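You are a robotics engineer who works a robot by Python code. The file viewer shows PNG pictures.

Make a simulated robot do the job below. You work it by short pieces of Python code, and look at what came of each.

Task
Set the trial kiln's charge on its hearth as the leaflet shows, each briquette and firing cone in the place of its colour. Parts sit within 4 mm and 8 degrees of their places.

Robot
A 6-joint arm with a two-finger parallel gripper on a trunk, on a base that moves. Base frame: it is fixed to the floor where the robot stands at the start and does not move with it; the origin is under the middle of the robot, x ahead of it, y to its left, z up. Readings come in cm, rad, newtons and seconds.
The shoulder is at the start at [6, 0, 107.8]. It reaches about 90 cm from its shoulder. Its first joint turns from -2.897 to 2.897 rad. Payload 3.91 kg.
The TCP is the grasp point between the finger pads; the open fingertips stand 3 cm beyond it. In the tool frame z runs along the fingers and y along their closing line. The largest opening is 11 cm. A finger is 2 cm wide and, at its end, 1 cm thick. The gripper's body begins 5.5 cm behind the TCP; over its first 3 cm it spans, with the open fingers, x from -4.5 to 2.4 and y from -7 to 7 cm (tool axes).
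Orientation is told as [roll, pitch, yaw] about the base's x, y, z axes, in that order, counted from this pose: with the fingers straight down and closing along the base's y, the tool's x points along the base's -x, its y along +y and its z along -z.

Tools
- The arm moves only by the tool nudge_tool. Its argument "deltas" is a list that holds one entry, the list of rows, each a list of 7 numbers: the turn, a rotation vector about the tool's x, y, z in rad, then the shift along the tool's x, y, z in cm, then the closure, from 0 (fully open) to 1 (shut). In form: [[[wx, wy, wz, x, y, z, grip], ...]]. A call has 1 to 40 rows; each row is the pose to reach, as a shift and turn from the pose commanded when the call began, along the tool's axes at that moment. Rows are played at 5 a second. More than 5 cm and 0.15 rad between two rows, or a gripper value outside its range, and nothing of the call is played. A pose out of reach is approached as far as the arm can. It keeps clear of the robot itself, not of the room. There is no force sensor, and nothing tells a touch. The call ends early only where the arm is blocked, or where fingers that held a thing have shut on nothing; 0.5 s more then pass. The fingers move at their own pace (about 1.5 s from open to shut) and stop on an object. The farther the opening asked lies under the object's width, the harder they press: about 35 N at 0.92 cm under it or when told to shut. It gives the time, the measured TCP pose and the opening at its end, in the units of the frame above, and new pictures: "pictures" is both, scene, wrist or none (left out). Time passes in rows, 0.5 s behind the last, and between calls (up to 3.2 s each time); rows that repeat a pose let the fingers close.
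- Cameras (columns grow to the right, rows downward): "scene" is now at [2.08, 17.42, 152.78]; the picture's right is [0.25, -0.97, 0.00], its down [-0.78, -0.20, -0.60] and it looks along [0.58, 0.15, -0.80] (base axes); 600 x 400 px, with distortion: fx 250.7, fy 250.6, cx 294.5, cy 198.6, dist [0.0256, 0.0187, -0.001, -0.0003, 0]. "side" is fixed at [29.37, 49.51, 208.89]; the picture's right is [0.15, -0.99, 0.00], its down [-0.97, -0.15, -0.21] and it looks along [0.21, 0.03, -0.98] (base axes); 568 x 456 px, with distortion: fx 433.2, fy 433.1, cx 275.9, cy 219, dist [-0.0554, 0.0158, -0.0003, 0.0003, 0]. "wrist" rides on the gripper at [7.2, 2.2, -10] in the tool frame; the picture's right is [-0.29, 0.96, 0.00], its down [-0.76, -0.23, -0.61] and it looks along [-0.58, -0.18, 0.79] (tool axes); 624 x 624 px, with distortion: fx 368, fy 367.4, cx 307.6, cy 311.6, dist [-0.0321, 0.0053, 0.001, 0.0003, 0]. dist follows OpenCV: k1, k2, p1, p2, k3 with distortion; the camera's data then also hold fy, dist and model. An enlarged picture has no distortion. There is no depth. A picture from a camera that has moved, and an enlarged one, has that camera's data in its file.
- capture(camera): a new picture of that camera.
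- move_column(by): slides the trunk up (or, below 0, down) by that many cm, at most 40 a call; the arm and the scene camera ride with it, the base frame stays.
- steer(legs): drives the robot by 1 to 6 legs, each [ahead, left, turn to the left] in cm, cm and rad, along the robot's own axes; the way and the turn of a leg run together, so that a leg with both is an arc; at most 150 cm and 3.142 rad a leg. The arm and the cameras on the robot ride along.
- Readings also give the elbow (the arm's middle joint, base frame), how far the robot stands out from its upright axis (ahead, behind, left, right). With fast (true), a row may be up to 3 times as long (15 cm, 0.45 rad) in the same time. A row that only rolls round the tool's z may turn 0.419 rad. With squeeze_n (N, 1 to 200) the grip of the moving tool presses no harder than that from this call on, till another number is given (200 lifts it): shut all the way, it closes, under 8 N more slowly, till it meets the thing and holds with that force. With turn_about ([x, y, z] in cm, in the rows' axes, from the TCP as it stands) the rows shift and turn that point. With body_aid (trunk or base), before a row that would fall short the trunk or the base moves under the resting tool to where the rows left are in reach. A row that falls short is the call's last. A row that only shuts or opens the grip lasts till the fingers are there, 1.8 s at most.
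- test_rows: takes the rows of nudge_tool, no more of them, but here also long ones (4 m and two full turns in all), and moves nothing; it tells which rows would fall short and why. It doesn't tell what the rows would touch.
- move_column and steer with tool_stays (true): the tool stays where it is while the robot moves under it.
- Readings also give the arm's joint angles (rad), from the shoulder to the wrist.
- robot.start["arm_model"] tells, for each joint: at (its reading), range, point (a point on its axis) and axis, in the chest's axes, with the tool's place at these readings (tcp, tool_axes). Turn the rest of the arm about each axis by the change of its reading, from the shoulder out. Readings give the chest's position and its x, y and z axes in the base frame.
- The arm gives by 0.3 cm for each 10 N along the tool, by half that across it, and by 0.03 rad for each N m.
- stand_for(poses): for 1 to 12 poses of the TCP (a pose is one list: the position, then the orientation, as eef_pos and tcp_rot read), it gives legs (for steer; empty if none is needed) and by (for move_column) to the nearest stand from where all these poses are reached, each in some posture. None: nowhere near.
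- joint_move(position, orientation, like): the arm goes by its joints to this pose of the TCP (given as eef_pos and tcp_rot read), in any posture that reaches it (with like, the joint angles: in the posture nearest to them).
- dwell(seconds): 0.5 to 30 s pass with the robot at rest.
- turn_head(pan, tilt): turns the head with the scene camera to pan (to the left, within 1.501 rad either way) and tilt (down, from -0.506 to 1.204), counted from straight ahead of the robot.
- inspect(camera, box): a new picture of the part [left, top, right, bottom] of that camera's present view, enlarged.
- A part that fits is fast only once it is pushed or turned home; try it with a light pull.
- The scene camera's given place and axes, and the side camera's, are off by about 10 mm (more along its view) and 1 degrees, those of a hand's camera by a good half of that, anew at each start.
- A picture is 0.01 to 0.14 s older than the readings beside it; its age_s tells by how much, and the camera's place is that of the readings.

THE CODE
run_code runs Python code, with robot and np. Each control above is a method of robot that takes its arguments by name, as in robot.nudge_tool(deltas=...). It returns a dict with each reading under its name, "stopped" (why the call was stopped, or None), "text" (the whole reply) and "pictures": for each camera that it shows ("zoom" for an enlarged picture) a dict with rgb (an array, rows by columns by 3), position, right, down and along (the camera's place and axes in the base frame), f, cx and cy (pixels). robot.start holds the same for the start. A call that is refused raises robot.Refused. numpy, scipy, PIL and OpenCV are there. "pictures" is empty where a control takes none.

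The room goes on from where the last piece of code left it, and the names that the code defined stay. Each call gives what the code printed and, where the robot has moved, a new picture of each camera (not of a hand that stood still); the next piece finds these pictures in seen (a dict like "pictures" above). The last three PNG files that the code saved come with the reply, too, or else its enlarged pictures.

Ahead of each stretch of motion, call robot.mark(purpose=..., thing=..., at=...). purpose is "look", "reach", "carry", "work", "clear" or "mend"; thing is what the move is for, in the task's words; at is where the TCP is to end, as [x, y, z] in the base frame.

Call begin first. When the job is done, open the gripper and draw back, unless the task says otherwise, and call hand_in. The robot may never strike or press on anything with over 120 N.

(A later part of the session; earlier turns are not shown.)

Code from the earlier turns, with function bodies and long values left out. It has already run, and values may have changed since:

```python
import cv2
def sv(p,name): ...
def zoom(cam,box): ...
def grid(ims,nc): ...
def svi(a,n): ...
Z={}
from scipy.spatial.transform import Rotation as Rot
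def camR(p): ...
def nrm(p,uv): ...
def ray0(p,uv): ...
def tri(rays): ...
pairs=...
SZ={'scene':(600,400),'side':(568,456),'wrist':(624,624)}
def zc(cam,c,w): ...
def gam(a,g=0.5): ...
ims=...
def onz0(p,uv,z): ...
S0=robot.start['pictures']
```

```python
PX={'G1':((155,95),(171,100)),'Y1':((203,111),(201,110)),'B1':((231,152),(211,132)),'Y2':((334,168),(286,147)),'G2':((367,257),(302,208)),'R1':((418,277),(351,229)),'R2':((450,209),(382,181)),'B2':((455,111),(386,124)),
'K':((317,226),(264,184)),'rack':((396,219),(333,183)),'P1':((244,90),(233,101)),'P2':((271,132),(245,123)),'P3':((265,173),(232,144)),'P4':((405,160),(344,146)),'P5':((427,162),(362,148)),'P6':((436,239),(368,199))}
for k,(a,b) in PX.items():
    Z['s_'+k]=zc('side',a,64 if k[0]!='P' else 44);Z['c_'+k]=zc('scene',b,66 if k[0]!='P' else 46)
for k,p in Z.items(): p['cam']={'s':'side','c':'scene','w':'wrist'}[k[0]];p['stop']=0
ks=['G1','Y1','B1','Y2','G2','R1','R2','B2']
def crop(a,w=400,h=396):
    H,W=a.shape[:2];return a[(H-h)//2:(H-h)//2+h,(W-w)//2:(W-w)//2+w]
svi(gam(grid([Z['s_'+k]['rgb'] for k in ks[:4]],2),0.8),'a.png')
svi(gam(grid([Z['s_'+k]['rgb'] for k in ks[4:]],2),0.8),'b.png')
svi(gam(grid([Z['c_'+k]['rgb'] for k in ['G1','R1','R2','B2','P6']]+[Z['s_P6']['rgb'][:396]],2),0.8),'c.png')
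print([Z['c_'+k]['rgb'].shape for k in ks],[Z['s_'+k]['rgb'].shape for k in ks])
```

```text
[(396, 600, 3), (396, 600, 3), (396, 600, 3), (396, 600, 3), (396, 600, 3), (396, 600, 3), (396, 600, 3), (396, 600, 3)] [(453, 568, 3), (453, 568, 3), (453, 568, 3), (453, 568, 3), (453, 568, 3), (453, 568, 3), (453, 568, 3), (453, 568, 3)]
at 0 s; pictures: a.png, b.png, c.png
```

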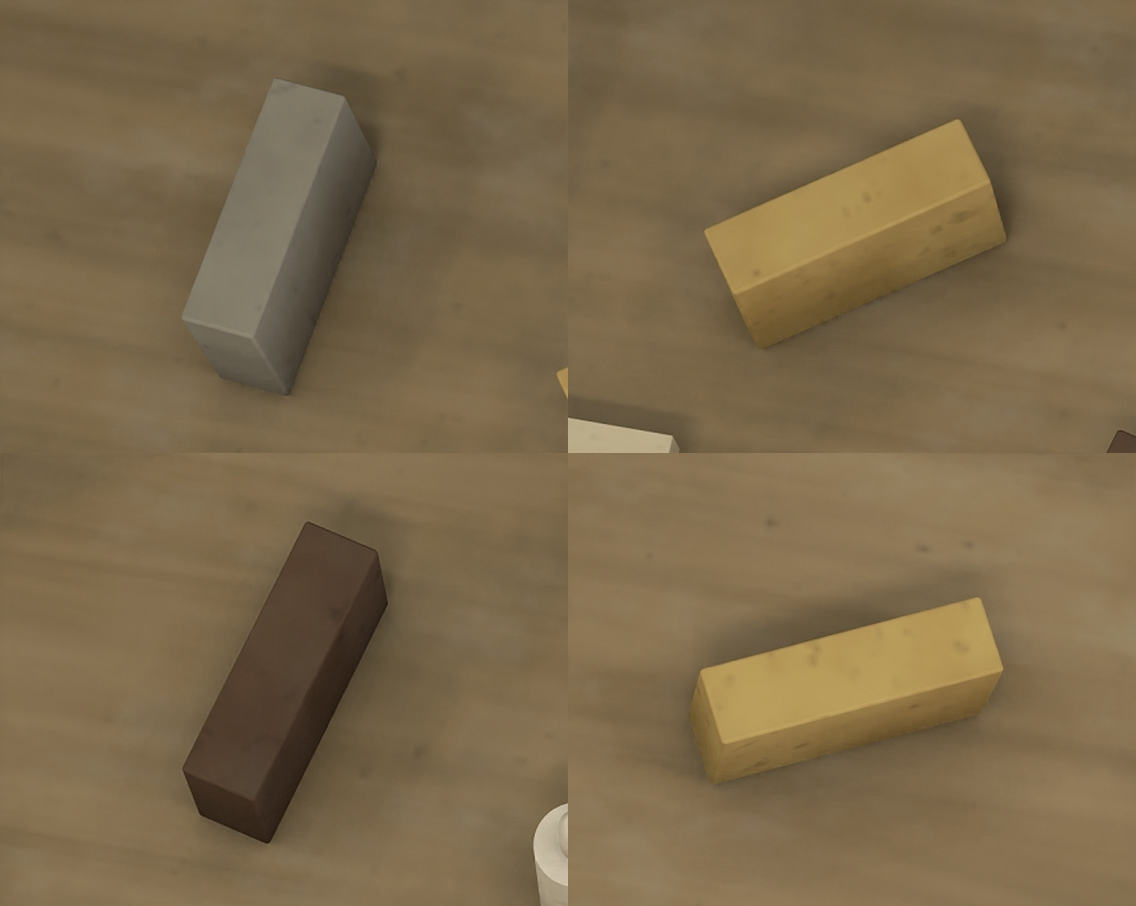

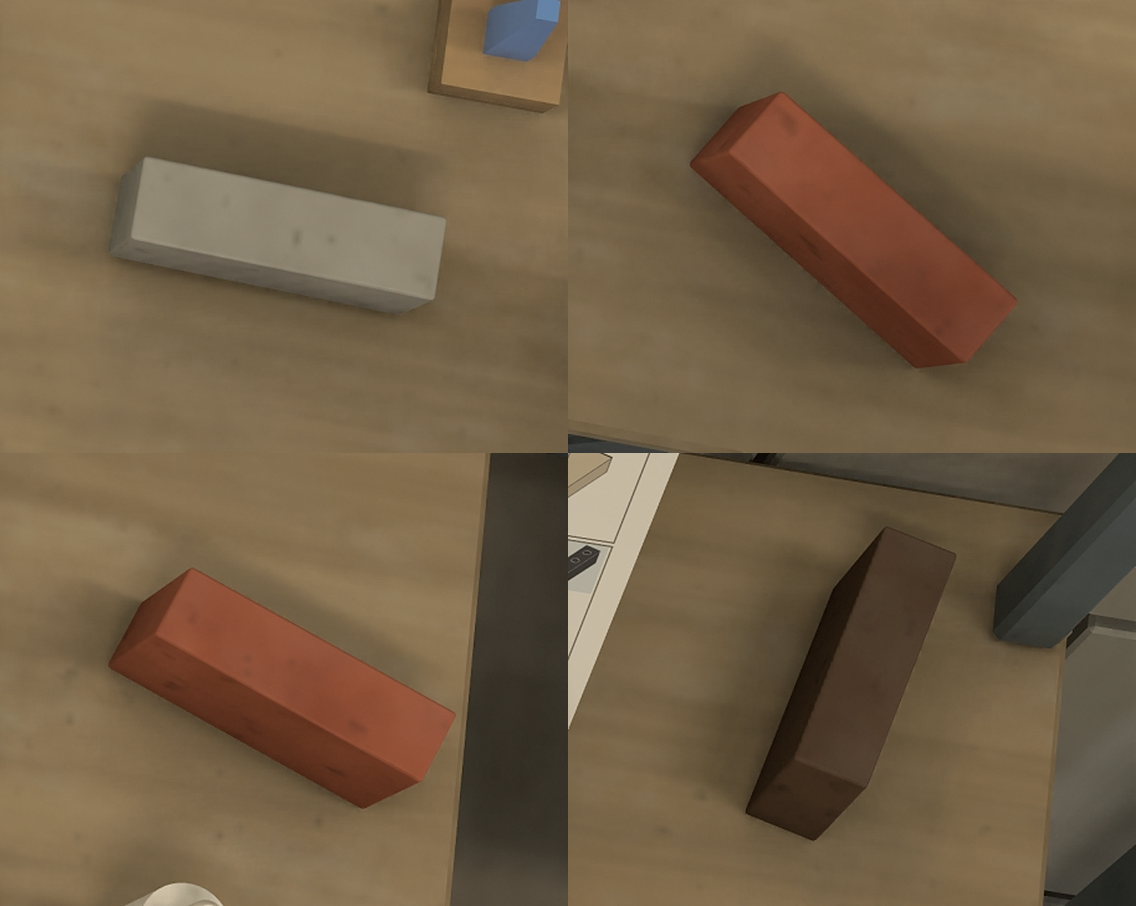

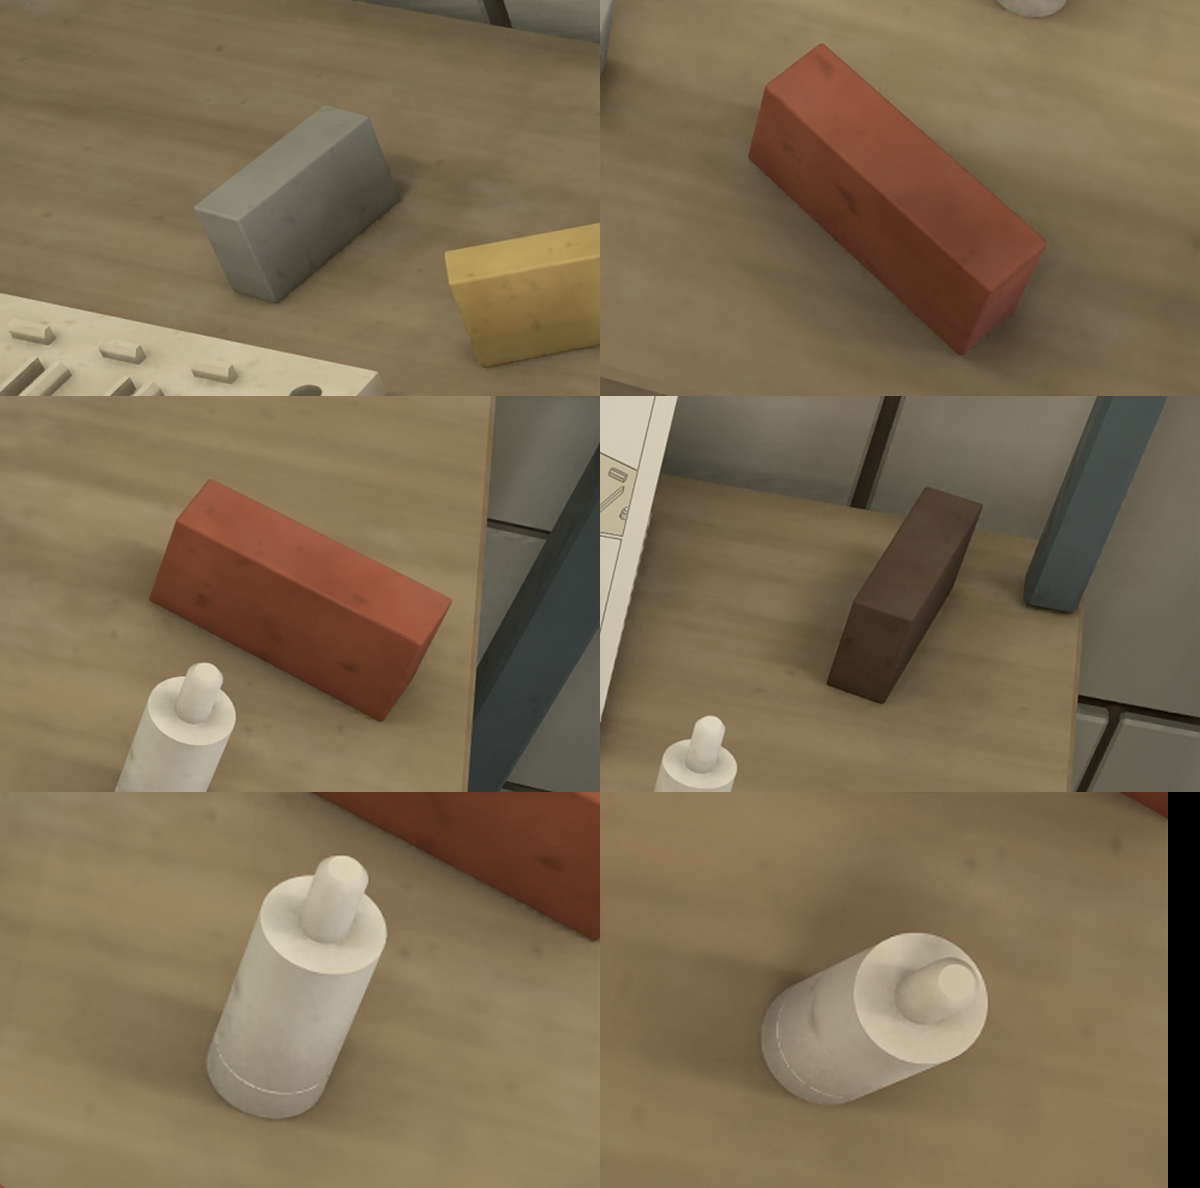

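```python
lib=r'''
from scipy.ndimage import map_coordinates, gaussian_filter
def ex(w): return cv2.Rodrigues(np.asarray(w,float).reshape(3,1))[0]
def Rz(a): c,s=np.cos(a),np.sin(a);return np.array([[c,-s,0],[s,c,0],[0,0,1.]])
R_DOWN=np.diag([-1.,1,-1])
def toolR(rpy): return Rot.from_euler('xyz',rpy).as_matrix()@R_DOWN
def addpar(k,v,sig=None):
    PAR[k]=np.array(v,float)
    PRI[k]=(PAR[k].copy(),np.ones(len(PAR[k]))*(np.array(sig,float) if sig is not None else 100.))
def camkeys(p):
    c=p['cam']
    return ['cam_'+c]+([] if c=='side' else ['n_%s%d'%(c,p['stop'])])
def toolpose(s,P=None):
    P=P or PAR;n=P['n_wrist%d'%s];t,R=STOP[s]['t'],STOP[s]['R']
    return ex(n[:3])@R,t+n[3:]
def cam(p,P=None):
    P=P or PAR
    if 'R0' not in p: p['R0']=camR(p)
    R0=p['R0'];e=P['cam_'+p['cam']]
    R=R0@ex(e[:3]);t=np.array(p['position'],float)+R0@e[3:6]
    if p['cam']!='side':
        n=P['n_%s%d'%(p['cam'],p['stop'])];Q=ex(n[:3])
        c=STOP[p['stop']]['t'] if p['cam']=='wrist' else t
        R=Q@R;t=c+Q@(t-c)+n[3:]
    return R,t,1+e[6]
def proj(p,X,P=None):
    R,t,k=cam(p,P);q=(np.atleast_2d(X)-t)@R;x=k*q[:,0]/q[:,2];y=k*q[:,1]/q[:,2]
    if p.get('dist') is not None:
        k1,k2,p1,p2,k3=p['dist'];r2=x*x+y*y;g=1+k1*r2+k2*r2*r2
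        x,y=x*g+2*p1*x*y+p2*(r2+2*x*x),y*g+p1*(r2+2*y*y)+2*p2*x*y
    return np.c_[p['f']*x+p['cx'],p.get('fy',p['f'])*y+p['cy']]
def ray(p,uv):
    R,t,k=cam(p);n=nrm(p,uv)[0]/k;d=R@np.array([n[0],n[1],1]);return t,d/np.linalg.norm(d)
def onz(p,uv,z):
    o,d=ray(p,uv);return o+d*(z-o[2])/d[2]
def newstop(r):
    s=len(STOP);STOP.append({'t':np.array(r['eef_pos'],float),'R':toolR(r['tcp_rot']),'open':r['opening'],'r':{k:v for k,v in r.items() if k!='pictures'}})
    addpar('n_wrist%d'%s,np.zeros(6),[NS[0]]*3+[NS[1]]*3);addpar('n_scene%d'%s,np.zeros(6),[NS[2]]*3+[NS[3]]*3)
    return s
# a frame: name of a parameter [x,y,z over the table,yaw,rx,ry], or ('tool',stop)
def frame(o,P=None):
    P=P or PAR
    if isinstance(o,tuple):
        R,t=toolpose(o[1],P)
        if o[0]=='tool': return R,t
        v=P[o[0]];return R@R_DOWN@ex([v[4],v[5],0])@Rz(v[3]),t+R@R_DOWN@v[:3]
    v=P[o];return ex([v[4],v[5],0])@Rz(v[3]),v[:3]+np.array([0,0,P['zt'][0]])
def fkeys(o):
    if isinstance(o,tuple): return ['n_wrist%d'%o[1]]+([] if o[0]=='tool' else [o[0]])
    return [o,'zt']
def W(o,loc,P=None):
    R,t=frame(o,P);return np.asarray(loc,float)@R.T+t
def ptobs(p,o,dk,fn,uv,sig=1.5,tag='pt'):
    uv=np.atleast_2d(np.array(uv,float))
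    def f(P): return ((proj(p,W(o,fn(P[dk]) if dk else fn,P),P)-uv)/sig).ravel()
    OBS.append(dict(keys=list(dict.fromkeys(camkeys(p)+fkeys(o)+([dk] if dk else []))),f=f,tag=tag,o=o,p=p,sig=sig))
def solve(free=None,it=6,c=2.5,show=False):
    global COV
    used=set(k for ob in OBS for k in ob['keys'])
    free=[k for k in (free or PAR) if k in used];ix={};n=0
    for k in free: ix[k]=n;n+=len(PAR[k])
    obs=[ob for ob in OBS if any(k in ix for k in ob['keys'])]
    for _ in range(it):
        H=np.zeros((n,n));g=np.zeros(n)
        for k in free:
            m,s=PRI[k];i=np.arange(ix[k],ix[k]+len(m));H[i,i]+=1/s**2;g[i]+=(PAR[k]-m)/s**2
        for ob in obs:
            r=ob['f'](PAR);cols=[];J=[]
            for k in ob['keys']:
                if k in ix:
                    v=PAR[k]
                    for j in range(len(v)):
                        if PRI[k][1][j]<2e-5: continue
                        v[j]+=1e-5;J.append((ob['f'](PAR)-r)/1e-5);v[j]-=1e-5;cols.append(ix[k]+j)
            if not cols: continue
            J=np.array(J).T;w=ob.get('w',1.)/(1+(r/c)**2)
            H[np.ix_(cols,cols)]+=J.T@(J*w[:,None]);g[cols]+=J.T@(w*r)
        d=-np.linalg.solve(H,g)
        for k in free: PAR[k]+=d[ix[k]:ix[k]+len(PAR[k])]
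        if np.abs(d).max()<2e-4: break
    C=np.sqrt(np.diag(np.linalg.inv(H)));COV={k:C[ix[k]:ix[k]+len(PAR[k])] for k in free}
def rms(ob): r=ob['f'](PAR)*ob['sig'];return float(np.sqrt(np.mean(r**2))),float(np.median(np.abs(r))),len(r)
# shapes: function(dims, camera place in the part's frame) -> points, tangents
def seg(a,b,n,m=0.08):
    a=np.array(a,float);b=np.array(b,float);s=np.linspace(m,1-m,n)[:,None];return a+(b-a)*s,np.tile((b-a)/(np.linalg.norm(b-a)+1e-9),(n,1))
def arc(c,r,n,a0=0,a1=2*np.pi):
    a=a0+(a1-a0)*(np.arange(n)+.5)/n;return np.array(c,float)+r*np.c_[np.cos(a),np.sin(a),0*a],np.c_[-np.sin(a),np.cos(a),0*a]
def cat(L): return np.vstack([l[0] for l in L]),np.vstack([l[1] for l in L])
def boxe(L,Wd,z0,z1,v,n=(10,4,4),bottom=True,ref=None):
    a,b=L/2,Wd/2;E=[];ra,rb=ref if ref else (a,b)
    vx={s:s*v[0]>ra for s in(1,-1)};vy={s:s*v[1]>rb for s in(1,-1)}
    for s in(1,-1):
        E+=[seg((-a,s*b,z1),(a,s*b,z1),n[0]),seg((s*a,-b,z1),(s*a,b,z1),n[1],.15)]
        if bottom and vy[s]: E.append(seg((-a,s*b,z0),(a,s*b,z0),n[0]))
        if bottom and vx[s]: E.append(seg((s*a,-b,z0),(s*a,b,z0),n[1],.15))
        for u in(1,-1):
            if n[2] and vx[s]!=vy[u]: E.append(seg((s*a,u*b,z0),(s*a,u*b,z1),n[2],.15))
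    return E
def sh_brick(d,v): return cat(boxe(d[0],d[1],0,d[2],v,ref=(5,1.4)))
def sh_holder(d,v): return cat(boxe(d[0],d[1],0,d[2],v,n=(10,4,2),ref=(5,1.4))+[arc((s*d[3],0,d[2]),d[4],10) for s in(-1,0,1)])
def sh_rack(d,v): return cat(boxe(d[0],d[1],0,d[2],v,n=(12,5,0),ref=(7,1.8)))
def pegs(d): return [(d[3],d[4]),(-d[3],d[4]),(0,-d[5])]
def sh_hearth(d,v): return cat(boxe(d[0],d[1],0,d[2],v,n=(14,22,0),ref=(10,16))+[arc((x,y,d[2]+d[6]),d[7],8) for x,y in pegs(d)])
def sh_shelf(d,v): return cat(boxe(d[0],d[1],-d[2],0,v,n=(14,22,0),ref=(8,14))+[arc((x,y,0),d[6],14) for x,y in pegs(d)])
def sh_post(d,v):
    r,h,rp,ht,rt=d[:5];a=np.arctan2(v[1],v[0]);D=np.hypot(v[0],v[1]);E=[arc((0,0,h),r,20,a-2.3,a+2.3),arc((0,0,ht),rt,10)]
    if D>3:
        b=np.arccos(1.5/D);E.append(arc((0,0,0),r,10,a-b*.9,a+b*.9))
        for s in(1,-1):
            u=np.array([np.cos(a+s*b),np.sin(a+s*b),0]);E.append(seg(u*r,u*r+[0,0,h],8))
            b2=np.arccos(.6/D);u=np.array([np.cos(a+s*b2),np.sin(a+s*b2),0]);E.append(seg(u*rp+[0,0,h+.3],u*rp+[0,0,ht-.6],3))
    return cat(E)
SH={'brick':sh_brick,'holder':sh_holder,'rack':sh_rack,'hearth':sh_hearth,'shelf':sh_shelf,'post':sh_post}
def viewpt(p,o):
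    R,t=frame(o);return (cam(p)[1]-t)@R
def edgeobs(p,o,kind,rng=6,sig=0.7,thr=2.0,mask=None,neff=25):
    global OBS
    OBS[:]=[ob for ob in OBS if not(ob['tag']=='edge' and ob['p'] is p and ob['o']==o and ob['kind']==kind)]
    fn=SH[kind];dk='d_'+kind;v=viewpt(p,o);X,T=fn(PAR[dk],v);Xw=W(o,X)
    u=proj(p,Xw);u2=proj(p,W(o,X+T*.01));t=u2-u;t/=np.linalg.norm(t,axis=1)[:,None]+1e-12;nn=np.c_[-t[:,1],t[:,0]]
    Hh,Ww=p['rgb'].shape[:2];Rc,tc,_=cam(p)
    ok=(u[:,0]>rng+3)&(u[:,0]<Ww-rng-4)&(u[:,1]>rng+3)&(u[:,1]<Hh-rng-4)&((Xw-tc)@Rc[:,2]>1)
    if mask is not None: ok&=mask(p,o,Xw)
    if 'sm' not in p: p['sm']=[gaussian_filter(16*np.sqrt(p['rgb'][...,c].astype(np.float32)),0.8) for c in range(3)]
    s=np.arange(-rng-1,rng+1.01,.5);a=np.arange(-2,2.1,1)
    Q=u[:,None,None]+nn[:,None,None]*s[None,:,None,None]+t[:,None,None]*a[None,None,:,None]
    I=np.stack([map_coordinates(c,[Q[...,1],Q[...,0]],order=1,mode='nearest').mean(2) for c in p['sm']],-1)
    dI=I[:,2:]-I[:,:-2];m=dI.mean(-1,keepdims=True);G=np.sqrt(m[...,0]**2+2*((dI-m)**2).sum(-1));s=s[1:-1]
    j=np.argmax(G*np.exp(-.5*(s/(rng*.8))**2),1);i=np.arange(len(u));ok&=(j>0)&(j<len(s)-1);j=np.clip(j,1,len(s)-2)
    g0,g1,g2=G[i,j-1],G[i,j],G[i,j+1];ok&=(g1>thr);den=g0-2*g1+g2;ok&=den<0
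    off=s[j]+.5*np.clip(.5*(g0-g2)/np.where(den<0,den,-1),-1,1)
    if ok.sum()<4: return None
    um=(u+nn*off[:,None])[ok];nn=nn[ok];d0=PAR[dk].copy();X0=X[ok]
    A=np.stack([(fn(d0+np.eye(len(d0))[q]*.01,v)[0][ok]-X0)/.01 for q in range(len(d0))],-1)
    def f(P): return ((proj(p,W(o,X0+A@(P[dk]-d0),P),P)-um)*nn).sum(1)/sig
    ob=dict(keys=list(dict.fromkeys(camkeys(p)+fkeys(o)+[dk])),f=f,tag='edge',o=o,p=p,sig=sig,kind=kind,um=um,w=min(1.,neff/ok.sum()));OBS.append(ob);return ob
def overlay(p,items=None,g=0.8):
    im=np.ascontiguousarray(gam(p['rgb'],g))
    if items is None: items=[(ob['o'],ob['kind']) for ob in OBS if ob['tag']=='edge' and ob['p'] is p]
    for o,kind in items:
        X,T=SH[kind](PAR['d_'+kind],viewpt(p,o));u=proj(p,W(o,X));t=proj(p,W(o,X+T*.01))-u;t/=np.linalg.norm(t,axis=1)[:,None]+1e-12
        for a,b in zip(u-2.5*t,u+2.5*t):
            if np.abs(a).max()<3000: cv2.line(im,tuple(int(round(q*16)) for q in a),tuple(int(round(q*16)) for q in b),(0,255,255),1,cv2.LINE_AA,4)
    return im
'''
exec(lib)
PAR={};PRI={};OBS=[];STOP=[];NS=[0.0015,0.05,0.001,0.05]
for c,s in [('side',1),('scene',1),('wrist',.6)]: addpar('cam_'+c,np.zeros(7),[.012*s]*3+[.7*s,.7*s,1.3*s,1e-5])
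newstop(robot.start)
addpar('zt',[82.5]);addpar('d_brick',[10,2.8,4.8],1);addpar('d_hearth',[20,32,2.2,5.5,12,12,1,.35],1);addpar('d_shelf',[16,28,1,5.5,12,12,.7],1)
addpar('d_post',[1.5,6.4,.6,8.4,.35],1);addpar('d_holder',[10,2.8,2.4,3.3,.55],1);addpar('d_rack',[14,3.6,1.8],1)
FLAT=[100,100,1e-5,100,1e-5,1e-5]
# top corners in side zooms: two of one end, then two of the other, going round
TC={'G1':[(275,78),(344,96),(253,338),(182,318)],'Y1':[(960-568,119),(990-568,180),(734-568,294),(704-568,231)],'B1':[(307,521-453),(378,551-453),(256,801-453),(183,769-453)],'Y2':[(979-568,597-453),(1003-568,670-453),(723-568,742-453),(701-568,669-453)],
'G2':[(446,218),(434,299),(131,239),(145,156)],'R1':[(1018-568,299),(965-568,362),(728-568,153),(782-568,91)],'R2':[(456,714-453),(419,782-453),(156,635-453),(192,567-453)],'B2':[(886-568,526-453),(956-568,553-453),(866-568,786-453),(795-568,759-453)]}
def topc(d): return np.array([[d[0]/2,d[1]/2,d[2]],[d[0]/2,-d[1]/2,d[2]],[-d[0]/2,-d[1]/2,d[2]],[-d[0]/2,d[1]/2,d[2]]])
KIND={}
for k,uv in TC.items():
    X=np.array([onz(Z['s_'+k],u,87.3) for u in uv]);c=X.mean(0);a=X[0]+X[1]-X[2]-X[3]
    addpar(k,[c[0],c[1],0,np.arctan2(a[1],a[0]),0,0],FLAT);ptobs(Z['s_'+k],k,'d_brick',topc,uv);KIND[k]='brick'
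for k,uv in {'G1':[(325,106),(369,117),(241,220),(195,208)],'R1':[(1047-600,242),(991-600,291),(766-600,88),(822-600,43)],'R2':[(452,600-396),(421,645-396),(177,520-396),(210,479-396)],'B2':[(927-600,487-396),(982-600,504-396),(911-600,620-396),(853-600,603-396)]}.items(): ptobs(Z['c_'+k],k,'d_brick',topc,uv)
addpar('H',[52,65.5,0,0,0,0],FLAT);KIND['H']='hearth'
addpar('SA',[50,100,5,0,0,0],[100,100,100,100,1e-5,1e-5]);addpar('SB',[69,100,5,np.pi,0,0],[100,100,100,100,1e-5,1e-5]);KIND['SA']=KIND['SB']='shelf'
for j in (0,2):
    ptobs(Z[pairs['h_bl'][j]],'H','d_hearth',topc,[pairs['h_'+q][j+1] for q in['bl','br','fr','fl']])
    ptobs(Z[pairs['A_bl'][j]],'SA','d_shelf',lambda d:topc(d)*[1,1,0],[pairs['A_'+q][j+1] for q in['bl','br','fr','fl']])
    ptobs(Z[pairs['A_bl'][j]],'SB','d_shelf',lambda d:topc(d)*[1,1,0],[pairs['B_'+q][j+1] for q in['fr','fl','bl','br']])
solve(it=4,c=1e3);solve()
for k in PAR:
    if k in COV: print(k,PAR[k],COV[k][:3])
print([round(rms(o)[0],1) for o in OBS])
```

```text
cam_side [-0.007 -0.002  0.011 -0.102  0.571 -1.071  0.   ] [0.003 0.004 0.008]
cam_scene [-0.003 -0.004 -0.002  0.167 -0.383  1.758  0.   ] [0.002 0.005 0.007]
n_scene0 [ 0.     0.     0.     0.003 -0.    -0.001] [0.001 0.001 0.001]
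zt [84.24] [1.522]
d_brick [9.73  2.663 4.424] [0.13  0.039 0.712]
d_hearth [19.443 32.321  2.577  5.5   12.    12.     1.     0.35 ] [0.267 0.427 0.712]
d_shelf [15.678 28.691  1.     5.5   12.    12.     0.7  ] [0.218 0.389 1.   ]
G1 [87.909 96.926  0.    -0.139  0.     0.   ] [1.274 1.206 0.   ]
Y1 [84.7   80.668  0.    -0.98   0.     0.   ] [1.192 1.034 0.   ]
B1 [72.772 69.946  0.    -0.278  0.     0.   ] [1.039 0.89  0.   ]
Y2 [71.773 38.977  0.    -1.167  0.     0.   ] [0.993 0.736 0.   ]
G2 [46.602 26.582  0.    -1.631  0.     0.   ] [0.767 0.627 0.   ]
R1 [43.136 11.34   0.    -2.182  0.     0.   ] [0.764 0.679 0.   ]
R2 [64.149  3.514  0.    -1.973  0.     0.   ] [0.954 0.808 0.   ]
B2 [95.952  3.52   0.    -0.28   0.     0.   ] [1.301 0.97  0.   ]
H [51.218 65.403  0.    -0.036  0.     0.   ] [0.83  0.774 0.   ]
SA [ 50.222 100.947   2.52   -0.037   0.      0.   ] [0.949 1.12  0.723]
SB [ 68.891 100.166   2.619   3.105   0.      0.   ] [1.093 1.169 0.723]
[0.5, 0.8, 0.5, 0.3, 0.7, 0.7, 0.7, 0.7, 0.8, 0.5, 0.3, 1.0, 0.5, 0.5, 0.4, 1.6, 0.6, 0.8]
at 0 s; pictures: none, as the robot has not moved
```

```python
def botc(d): return topc(d)*[1,1,0]
ptobs(Z['c_R2'],'R2','d_brick',lambda d:botc(d)[[1,2]],[(383,722-396),(150,601-396)])
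ptobs(Z['c_R1'],'R1','d_brick',lambda d:botc(d)[[1,2]],[(962-600,356),(748-600,158)])
ptobs(Z['c_B2'],'B2','d_brick',lambda d:botc(d)[[2,3]],[(884-600,704-396),(827-600,685-396)])
ptobs(Z['c_h'],'H','d_hearth',lambda d:botc(d)[[2]],[(447,361)])
addpar('P6',[56,7,0,0,0,0],[100,100,1e-5,1e-5,1e-5,1e-5]);KIND['P6']='post'
pax=lambda d:np.array([[0,0,d[3]],[0,0,d[1]],[0,0,0]])
ptobs(Z['c_P6'],'P6','d_post',pax,[(344,870-792),(323,924-792),(266,1067-792)],sig=3)
ptobs(Z['s_P6'],'P6','d_post',pax,[(956-600,982-792),(921-600,998-792),(826-600,1041-792)],sig=3)
pg=lambda d:np.array([[x,y,d[2]+d[6]] for x,y in pegs(d)])
ptobs(Z['s_h'],'H','d_hearth',pg,[(134,128),(101,273),(446,258)],sig=2);ptobs(Z['c_h'],'H','d_hearth',pg,[(200,94),(118,191),(445,211)],sig=2)
solve(it=4,c=1e3);solve()
zt=PAR['zt'][0]
for k in ['P1','P2','P3','P4','P5']:
    p=Z['s_'+k];a=p['rgb'].astype(float);m=((a[...,2]/a[...,0].clip(1)>0.72)&(a[...,0]>80)).astype(np.uint8)
    n,lab,st,ce=cv2.connectedComponentsWithStats(cv2.morphologyEx(m,cv2.MORPH_OPEN,np.ones((5,5))))
    j=min([j for j in range(1,n) if st[j,4]>5000],key=lambda j:np.hypot(*(ce[j]-[284,226])))
    X=onz(p,ce[j],zt+PAR['d_post'][1]/2+.1);addpar(k,[X[0],X[1],0,0,0,0],[100,100,1e-5,1e-5,1e-5,1e-5]);KIND[k]='post'
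addpar('K',[54,41.5,0,-.3,0,0],FLAT);KIND['K']='holder';addpar('rack',[60,19.5,0,0,0,0],FLAT);KIND['rack']='rack'
hk=lambda d:np.array([[s*d[3],0,d[2]] for s in (1,0,-1)])
ptobs(Z['s_r'],'K','d_holder',hk,[(41,603-453),(24,633-453),(7,664-453)]);ptobs(Z['c_r'],'K','d_holder',hk,[(62,512-396),(40,533-396),(17,555-396)])
ptobs(Z['s_r'],'rack','d_rack',topc,[(265,534-453),(310,540-453),(294,688-453),(247,682-453)]);ptobs(Z['c_r'],'rack','d_rack',topc,[(285,485-396),(326,492-396),(296,605-396),(252,594-396)])
solve(it=4,c=1e3);solve()
for k,(a,b,w1,w2) in {'H':((235,224),(195,177),130,125),'SA':((115,211),(101,159),115,110),'SB':((130,152),(137,127),110,100)}.items():
    for pre,cm,c,w in(('s_','side',a,w1),('c_','scene',b,w2)):
        Z[pre+k]=zc(cm,c,w);Z[pre+k].update(cam=cm,stop=0)
for rng in (8,4):
    for k in KIND:
        for pre in('s_','c_'): edgeobs(Z[pre+k],k,KIND[k],rng=rng if k not in('H','SA','SB') else rng//2+1)
    solve()
OBS[:]=[o for o in OBS if o['tag']=='edge'];solve()
def showp(ks=None):
    for k in ks or PAR:
        if k in COV: print(k,PAR[k],'+-',COV[k][:4])
showp()
print([(o['o'],round(rms(o)[1],2)) for o in OBS])
svi(grid([overlay(Z[k]) for k in ['s_H','c_H','s_SB','c_SA']],2),'a.png')
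svi(grid([overlay(Z[k]) for k in ['s_P1','c_P4','s_K','c_G2']],2),'b.png')
svi(grid([overlay(Z[k],[('P6','post'),('R1','brick'),('R2','brick')]) for k in ['w_r','w_a']],2),'c.png')
```

```text
cam_side [-0.005  0.001  0.011 -0.279  0.592 -1.068  0.   ] +- [0.001 0.002 0.008 0.538]
cam_scene [-0.002 -0.002 -0.002  0.345 -0.387  1.745  0.   ] +- [0.001 0.005 0.007 0.533]
n_scene0 [-0.     0.     0.     0.003 -0.001 -0.001] +- [0.001 0.001 0.001 0.05 ]
zt [84.164] +- [1.278]
d_brick [9.785 2.716 4.58 ] +- [0.114 0.032 0.054]
d_hearth [19.574 32.403  2.681  5.411 12.047 11.988  1.092  0.418] +- [0.229 0.378 0.046 0.071]
d_shelf [15.715 28.479  1.16   5.403 11.984 11.979  0.705] +- [0.184 0.332 0.027 0.065]
d_post [1.486 6.027 0.597 8.081 0.42 ] +- [0.017 0.071 0.008 0.095]
d_holder [9.83  2.76  2.506 3.147 0.633] +- [0.116 0.034 0.034 0.038]
d_rack [13.742  3.915  1.912] +- [0.161 0.046 0.031]
G1 [88.082 96.618  0.    -0.141  0.     0.   ] +- [1.105 1.069 0.    0.008]
Y1 [84.892 80.39   0.    -0.979  0.     0.   ] +- [1.027 0.933 0.    0.008]
B1 [72.966 69.701  0.    -0.279  0.     0.   ] +- [0.899 0.805 0.    0.008]
Y2 [71.964 38.717  0.    -1.161  0.     0.   ] +- [0.853 0.682 0.    0.008]
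G2 [46.796 26.333  0.    -1.632  0.     0.   ] +- [0.674 0.569 0.    0.008]
R1 [43.307 11.068  0.    -2.187  0.     0.   ] +- [0.682 0.61  0.    0.008]
R2 [64.366  3.197  0.    -1.971  0.     0.   ] +- [0.836 0.729 0.    0.008]
B2 [96.228  3.152  0.    -0.283  0.     0.   ] +- [1.113 0.893 0.    0.008]
H [51.448 65.189  0.    -0.04   0.     0.   ] +- [0.733 0.688 0.    0.008]
SA [ 50.386 100.634   2.845  -0.04    0.      0.   ] +- [0.86  0.971 0.044 0.008]
SB [69.043 99.885  2.862  3.102  0.     0.   ] +- [0.969 1.02  0.042 0.008]
P6 [54.936  7.134  0.     0.     0.     0.   ] +- [0.759 0.669 0.    0.   ]
P1 [94.245 69.266  0.     0.     0.     0.   ] +- [1.087 0.914 0.    0.   ]
P2 [81.46  58.547  0.     0.     0.     0.   ] +- [0.951 0.79  0.    0.   ]
P3 [67.458 58.681  0.     0.     0.     0.   ] +- [0.833 0.718 0.    0.   ]
P4 [78.312 17.097  0.     0.     0.     0.   ] +- [0.923 0.738 0.    0.   ]
P5 [78.58  10.762  0.     0.     0.     0.   ] +- [0.936 0.762 0.    0.   ]
K [54.032 41.325  0.    -0.37   0.     0.   ] +- [0.715 0.598 0.    0.008]
rack [59.439 19.095  0.    -0.039  0.     0.   ] +- [0.766 0.638 0.    0.008]
[('G1', 0.27), ('G1', 0.57), ('Y1', 0.25), ('Y1', 0.36), ('B1', 0.28), ('B1', 0.25), ('Y2', 0.2), ('Y2', 0.41), ('G2', 0.3), ('G2', 0.25), ('R1', 0.22), ('R1', 0.17), ('R2', 0.31), ('R2', 0.34), ('B2', 0.2), ('B2', 0.17), ('H', 0.15), ('H', 0.33), ('SA', 0.12), ('SA', 0.13), ('SB', 0.2), ('SB', 0.11), ('P6', 0.33), ('P6', 0.26), ('P1', 0.67), ('P1', 1.0), ('P2', 1.67), ('P2', 1.51), ('P3', 0.29), ('P3', 0.2), ('P4', 1.27), ('P4', 0.79), ('P5', 0.99), ('P5', 1.22), ('K', 0.11), ('K', 0.12), ('rack', 0.15), ('rack', 0.41)]
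at 0 s; pictures: a.png, b.png, c.png
```

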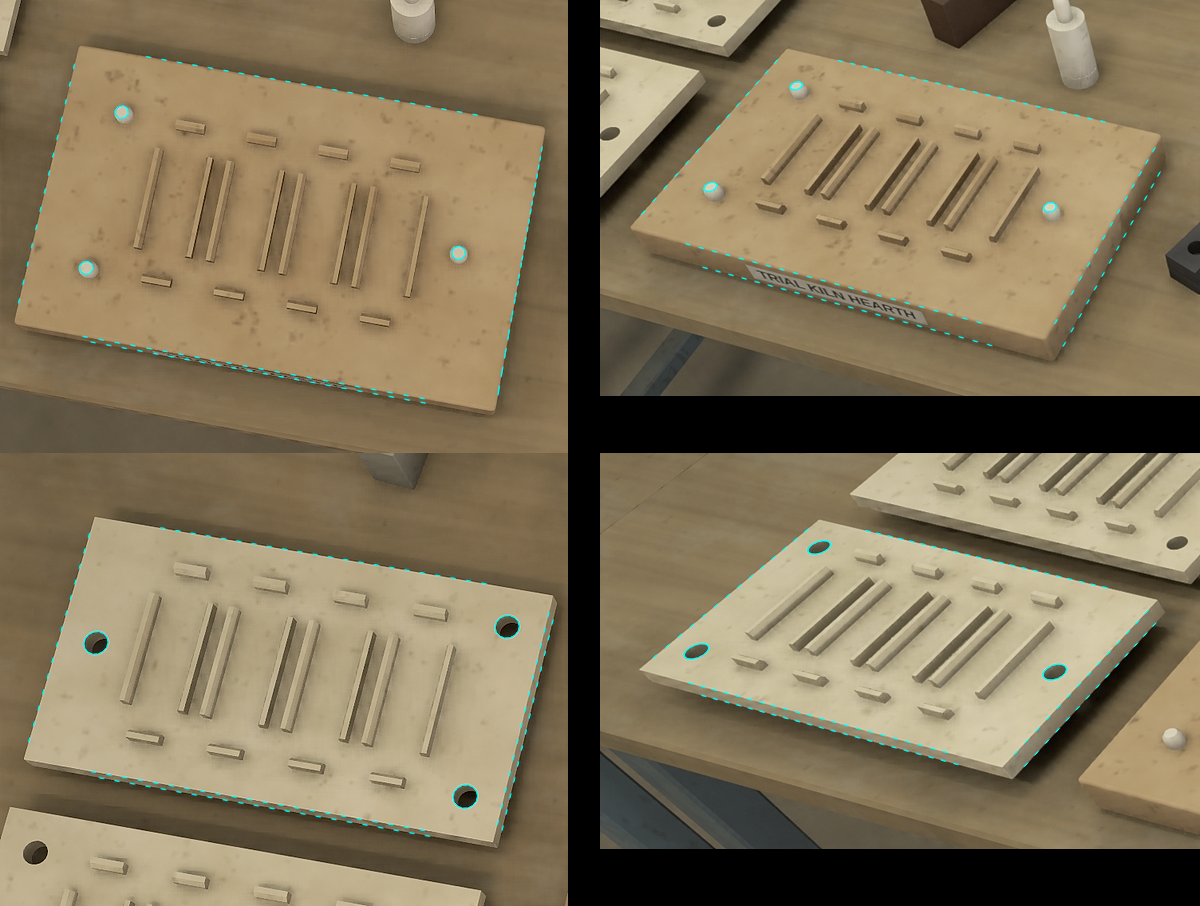

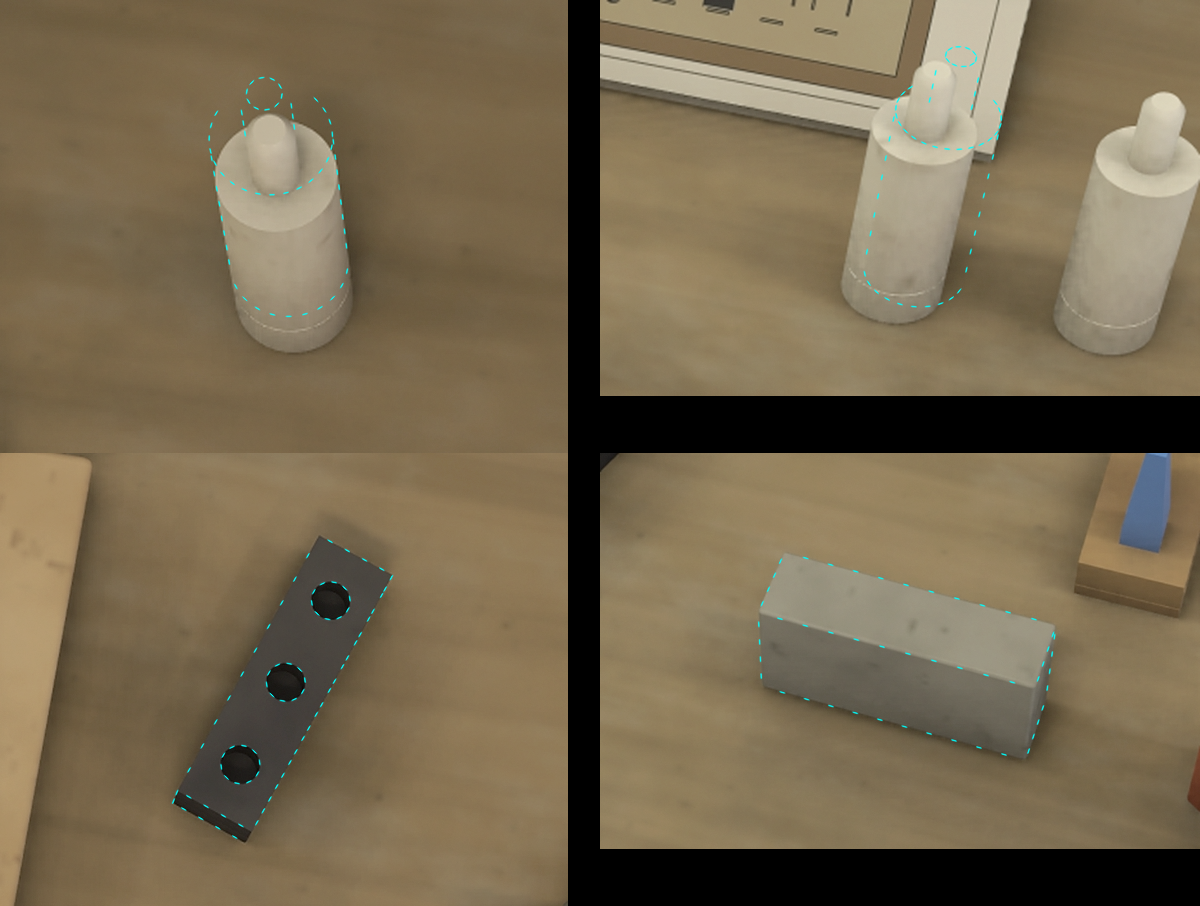

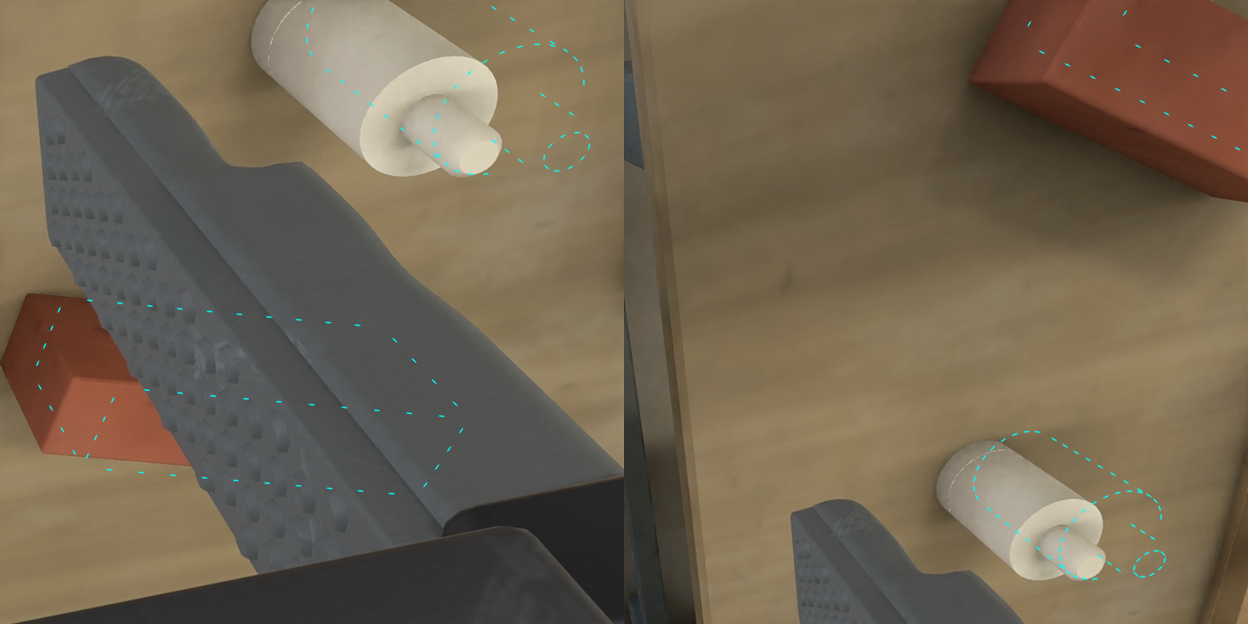

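```python
lib2=r'''
def prep(p):
    if 'sm' not in p: p['sm']=[gaussian_filter(16*np.sqrt(p['rgb'][...,c].astype(np.float32)),0.8) for c in range(3)]
def coarse(p,o,kind,R=60,mask=None):
    prep(p);X,T=SH[kind](PAR['d_'+kind],viewpt(p,o));Xw=W(o,X);u=proj(p,Xw);t=proj(p,W(o,X+T*.01))-u;t/=np.linalg.norm(t,axis=1)[:,None]+1e-12
    Hh,Ww=p['rgb'].shape[:2];ok=(u[:,0]>0)&(u[:,0]<Ww)&(u[:,1]>0)&(u[:,1]<Hh)
    if mask is not None: ok&=mask(p,o,Xw)
    u,t,X=u[ok],t[ok],X[ok]
    I=np.stack([gaussian_filter(c,1.8) for c in p['sm']],-1);gy,gx=np.gradient(I,axis=(0,1));pad=((R+2,R+2),(R+2,R+2),(0,0));gx=np.pad(gx,pad);gy=np.pad(gy,pad)
    S=np.zeros((2*R+1,2*R+1))
    for (x,y),(tx,ty) in zip(np.round(u).astype(int)+2,t):
        a,b=gx[y:y+2*R+1,x:x+2*R+1],gy[y:y+2*R+1,x:x+2*R+1]
        S+=np.clip(np.linalg.norm(-a*ty+b*tx,axis=-1)-np.linalg.norm(a*tx+b*ty,axis=-1),0,4)
    j=np.unravel_index(S.argmax(),S.shape);return np.array([j[1]-R,j[0]-R]),X,u,S.max()/max(1,len(u))
def coarseobs(p,o,kind,R=60,mask=None):
    s,X,u,sc=coarse(p,o,kind,R,mask)
    if len(u)>=6:
        i=np.linspace(0,len(u)-1,4).astype(int);ptobs(p,o,None,X[i],u[i]+s,sig=4,tag='coarse')
    return s,round(sc,2)
def drop(tag=None,o=None,p=None): OBS[:]=[ob for ob in OBS if not((tag is None or ob['tag']==tag) and (o is None or ob['o']==o) and (p is None or ob['p'] is p))]
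def hitbox(o,X,lo,hi,eps=0.15):
    d=X-o;L=np.linalg.norm(d,axis=1);d=d/L[:,None];d=np.where(np.abs(d)<1e-9,1e-9,d)
    a=(np.array(lo)-o)/d;b=(np.array(hi)-o)/d;t0=np.minimum(a,b).max(1);t1=np.maximum(a,b).min(1)
    return (t0<t1)&(t1>0)&(t0<L-eps)
def gripboxes(op,wrist):
    h=op/2;B=[((-2.5,-5.8,-12),(2.45,5.8,-5.4))]
    for s in(1,-1):
        for th,z0,z1,w in((1.1,1,3.05,1.08),(1.65,-1.5,1.2,1.1),(1.9,-5,-1.3,1.15),(2.3,-8,-4.3,1.4)):
            y=sorted((s*(h+.02),s*(h+th)));B.append(((-w,y[0],z0),(w,y[1],z1)))
    if not wrist: B+=[((-4.6,-4.6,-26),(4.6,4.6,-11)),((-4.6,-3,-12),(0,3,-5.5)),((4,-.5,-14),(10.5,5,-8.3))]
    return B
def objbox(k):
    kd=KIND[k];d=PAR['d_'+kd]
    if kd=='post': return [((-1.4,-1.4,0),(1.4,1.4,d[1])),((-.6,-.6,0),(.6,.6,d[3]))]
    if kd=='cone': return [((-.75,-.75,0),(.75,.75,2.5)),((-.55,-.55,0),(.55,.55,d[3]))]
    if kd=='shelf': return [((-d[0]/2,-d[1]/2,-d[2]),(d[0]/2,d[1]/2,0))]
    return [((-d[0]/2,-d[1]/2,0),(d[0]/2,d[1]/2,d[2]))]
def vis(p,o,Xw):
    c=cam(p)[1];R,t=toolpose(p['stop']);ok=np.ones(len(Xw),bool);st=STOP[p['stop']]
    for lo,hi in gripboxes(st['open'],p['cam']=='wrist'): ok&=~hitbox((c-t)@R,(Xw-t)@R,lo,hi,0.02)
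    for k in st.get('live',[]):
        if k==o: continue
        Rk,tk=frame(k)
        for lo,hi in objbox(k[0] if isinstance(k,tuple) else k): ok&=~hitbox((c-tk)@Rk,(Xw-tk)@Rk,lo,hi)
    if p['cam']!='wrist':
        w=t-R[:,2]*20.5;e=np.array(st['r']['elbow']);sh=np.array(st['r']['chest position'])+6*np.array(st['r']['chest axes'][0])
        d=Xw-c;L=np.linalg.norm(d,axis=1);d/=L[:,None]
        for a,b in((w,e),(e,sh)):
            for s in np.linspace(0,1,12):
                q=a+(b-a)*s-c;ok&=~((np.linalg.norm(np.cross(d,q),axis=1)<6)&(d@q>0)&(d@q<L))
    return ok
'''
exec(lib2)
LIVE=list(KIND);STOP[0]['live']=list(LIVE)
for k in ['P1','P2','P4','P5']:
    drop(o=k);print(k,[coarseobs(Z[pre+k],k,'post') for pre in('s_','c_')])
solve(['P1','P2','P4','P5']);drop('coarse')
for rng in(6,3):
    for k in ['P1','P2','P3','P4','P5','P6']:
        for pre in('s_','c_'): edgeobs(Z[pre+k],k,'post',rng=rng,mask=vis)
    solve()
# gripper marks
addpar('d_tip',[1,0.0,3],[.1,.06,.06]);addpar('d_scr',[2.4,4.3,1.9,-6.3],.5);addpar('d_fs',[.6,2,-5],.5)
def tipf(op,L): return lambda d:np.array([[sx*d[0],sy*(op/2+d[1]),d[2]] for sx,sy in L])
T0=('tool',0)
ptobs(Z['w_l'],T0,'d_tip',tipf(11,[(1,-1),(-1,-1)]),[(457,43),(533,166)],sig=2,tag='g');ptobs(Z['w_r'],T0,'d_tip',tipf(11,[(1,1),(-1,1)]),[(35,75),(50,242)],sig=2,tag='g')
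ptobs(Z['c_g2'],T0,'d_tip',tipf(11,[(1,-1),(-1,-1)]),[(220,774-453),(204,706-453)],sig=2,tag='g');ptobs(Z['c_g1'],T0,'d_tip',tipf(11,[(1,1)]),[(205,815-453)],sig=2,tag='g')
Z['w_s1']=zc('wrist',(480,393),180);Z['w_s2']=zc('wrist',(102,460),150)
for k in('w_s1','w_s2'): Z[k].update(cam='wrist',stop=0)
ptobs(Z['w_r'],'P6','d_post',lambda d:pax(d)[:2],[(477,156),(429,116)],sig=3,tag='coarse')
X=topc(PAR['d_brick'])
ptobs(Z['w_r'],'R2','d_brick',lambda d:np.vstack([topc(d)[[0,1]],botc(d)[[1]]]),[(43,453),(73,377),(27,293)],sig=3,tag='coarse')
ptobs(Z['w_a'],'R1','d_brick',lambda d:np.vstack([topc(d)[[0]],botc(d)[[0]]]),[(421,83),(344,82)],sig=3,tag='coarse')
fs=lambda d:np.array([[-d[0],5.5+d[1],d[2]],[d[0],5.5+d[1],d[2]]])
ptobs(Z['s_g'],T0,'d_fs',fs,[(170,181),(169,220)],tag='g');ptobs(Z['c_g1'],T0,'d_fs',fs,[(297,521-453),(302,559-453)],tag='g')
solve(it=4,c=1e3);solve();print([(o['tag'],round(rms(o)[0],2)) for o in OBS if o['tag']!='edge']);drop('coarse')
for rng in(6,3):
    for pk,k in(('w_r','P6'),('w_r','R2'),('w_a','R1'),('w_a','P6')): edgeobs(Z[pk],k,KIND[k],rng=rng,mask=vis)
    solve()
showp()
print([(o['o'],round(rms(o)[1],2)) for o in OBS[-24:]])
svi(grid([overlay(Z[k]) for k in ['w_r','w_a','w_s1','w_s2']],2),'c.png')
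```

```text
P1 [(array([ 5, 37]), np.float64(3.58)), (array([-5, 16]), np.float64(3.53))]
P2 [(array([-4, 33]), np.float64(3.57)), (array([-12,  15]), np.float64(3.58))]
P4 [(array([-27,  30]), np.float64(3.56)), (array([-24,  15]), np.float64(3.42))]
P5 [(array([-29,  29]), np.float64(3.56)), (array([-25,  14]), np.float64(3.59))]
[('g', 0.96), ('g', 2.17), ('g', 1.44), ('g', 1.33), ('coarse', 1.85), ('coarse', 0.72), ('coarse', 1.94), ('g', 0.28), ('g', 0.23)]
cam_side [-0.005  0.     0.007 -0.18   0.482 -0.565  0.   ] +- [0.001 0.001 0.003 0.357]
cam_scene [-0.002 -0.004 -0.005  0.859  0.402  2.676  0.   ] +- [0.001 0.002 0.002 0.23 ]
cam_wrist [-0.004 -0.006 -0.004  0.159 -0.187 -0.417  0.   ] +- [0.002 0.002 0.002 0.04 ]
n_wrist0 [-0.    -0.    -0.     0.001  0.004  0.004] +- [0.001 0.001 0.001 0.05 ]
n_scene0 [-0.     0.     0.     0.002 -0.004 -0.004] +- [0.001 0.001 0.001 0.05 ]
zt [82.074] +- [0.167]
d_brick [9.909 2.751 4.636] +- [0.057 0.016 0.027]
d_hearth [19.822 32.819  2.727  5.479 12.199 12.145  1.108  0.423] +- [0.116 0.19  0.038 0.045]
d_shelf [15.916 28.855  1.173  5.473 12.143 12.138  0.715] +- [0.093 0.167 0.025 0.035]
d_post [1.498 6.119 0.593 8.262 0.405] +- [0.009 0.035 0.005 0.048]
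d_holder [9.953 2.794 2.547 3.187 0.641] +- [0.06  0.02  0.023 0.021]
d_rack [13.913  3.963  1.943] +- [0.081 0.024 0.024]
G1 [88.895 97.451  0.    -0.137  0.     0.   ] +- [0.353 0.642 0.    0.003]
Y1 [85.721 80.997  0.    -0.976  0.     0.   ] +- [0.313 0.547 0.    0.004]
B1 [73.679 70.125  0.    -0.275  0.     0.   ] +- [0.252 0.477 0.    0.003]
Y2 [72.774 38.738  0.    -1.158  0.     0.   ] +- [0.198 0.302 0.    0.003]
G2 [47.333 26.103  0.    -1.629  0.     0.   ] +- [0.103 0.216 0.    0.003]
R1 [43.856 10.631  0.    -2.184  0.     0.   ] +- [0.074 0.132 0.    0.003]
R2 [65.206  2.742  0.    -1.968  0.     0.   ] +- [0.134 0.109 0.    0.003]
B2 [97.467  2.816  0.    -0.28   0.     0.   ] +- [0.309 0.169 0.    0.003]
H [51.898 65.473  0.    -0.036  0.     0.   ] +- [0.197 0.439 0.    0.003]
SA [ 50.695 101.375   2.895  -0.036   0.      0.   ] +- [0.285 0.642 0.033 0.003]
SB [ 69.597 100.689   2.901   3.106   0.      0.   ] +- [0.304 0.647 0.03  0.003]
P6 [55.635  6.701  0.     0.     0.     0.   ] +- [0.092 0.117 0.    0.   ]
P1 [94.263 69.475  0.     0.     0.     0.   ] +- [0.332 0.491 0.    0.   ]
P2 [81.449 58.853  0.     0.     0.     0.   ] +- [0.262 0.42  0.    0.   ]
P3 [68.127 58.936  0.     0.     0.     0.   ] +- [0.213 0.41  0.    0.   ]
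P4 [78.407 17.442  0.     0.     0.     0.   ] +- [0.206 0.196 0.    0.   ]
P5 [78.737 11.104  0.     0.     0.     0.   ] +- [0.206 0.166 0.    0.   ]
K [54.602 41.312  0.    -0.367  0.     0.   ] +- [0.144 0.304 0.    0.003]
rack [60.158 18.822  0.    -0.035  0.     0.   ] +- [0.122 0.183 0.    0.003]
d_tip [0.992 0.047 2.991] +- [0.014 0.034 0.059]
d_fs [ 0.541  1.588 -4.834] +- [0.021 0.052 0.084]
[('rack', 0.13), ('rack', 0.34), ('P1', 0.18), ('P1', 0.11), ('P2', 0.13), ('P2', 0.2), ('P3', 0.14), ('P3', 0.16), ('P4', 0.09), ('P4', 0.16), ('P5', 0.16), ('P5', 0.16), ('P6', 0.17), ('P6', 0.16), (('tool', 0), 0.99), (('tool', 0), 1.63), (('tool', 0), 0.44), (('tool', 0), 0.5), (('tool', 0), 0.2), (('tool', 0), 0.08), ('P6', 0.13), ('R2', 0.48), ('R1', 0.21), ('P6', 0.07)]
at 0 s; pictures: c.png
```

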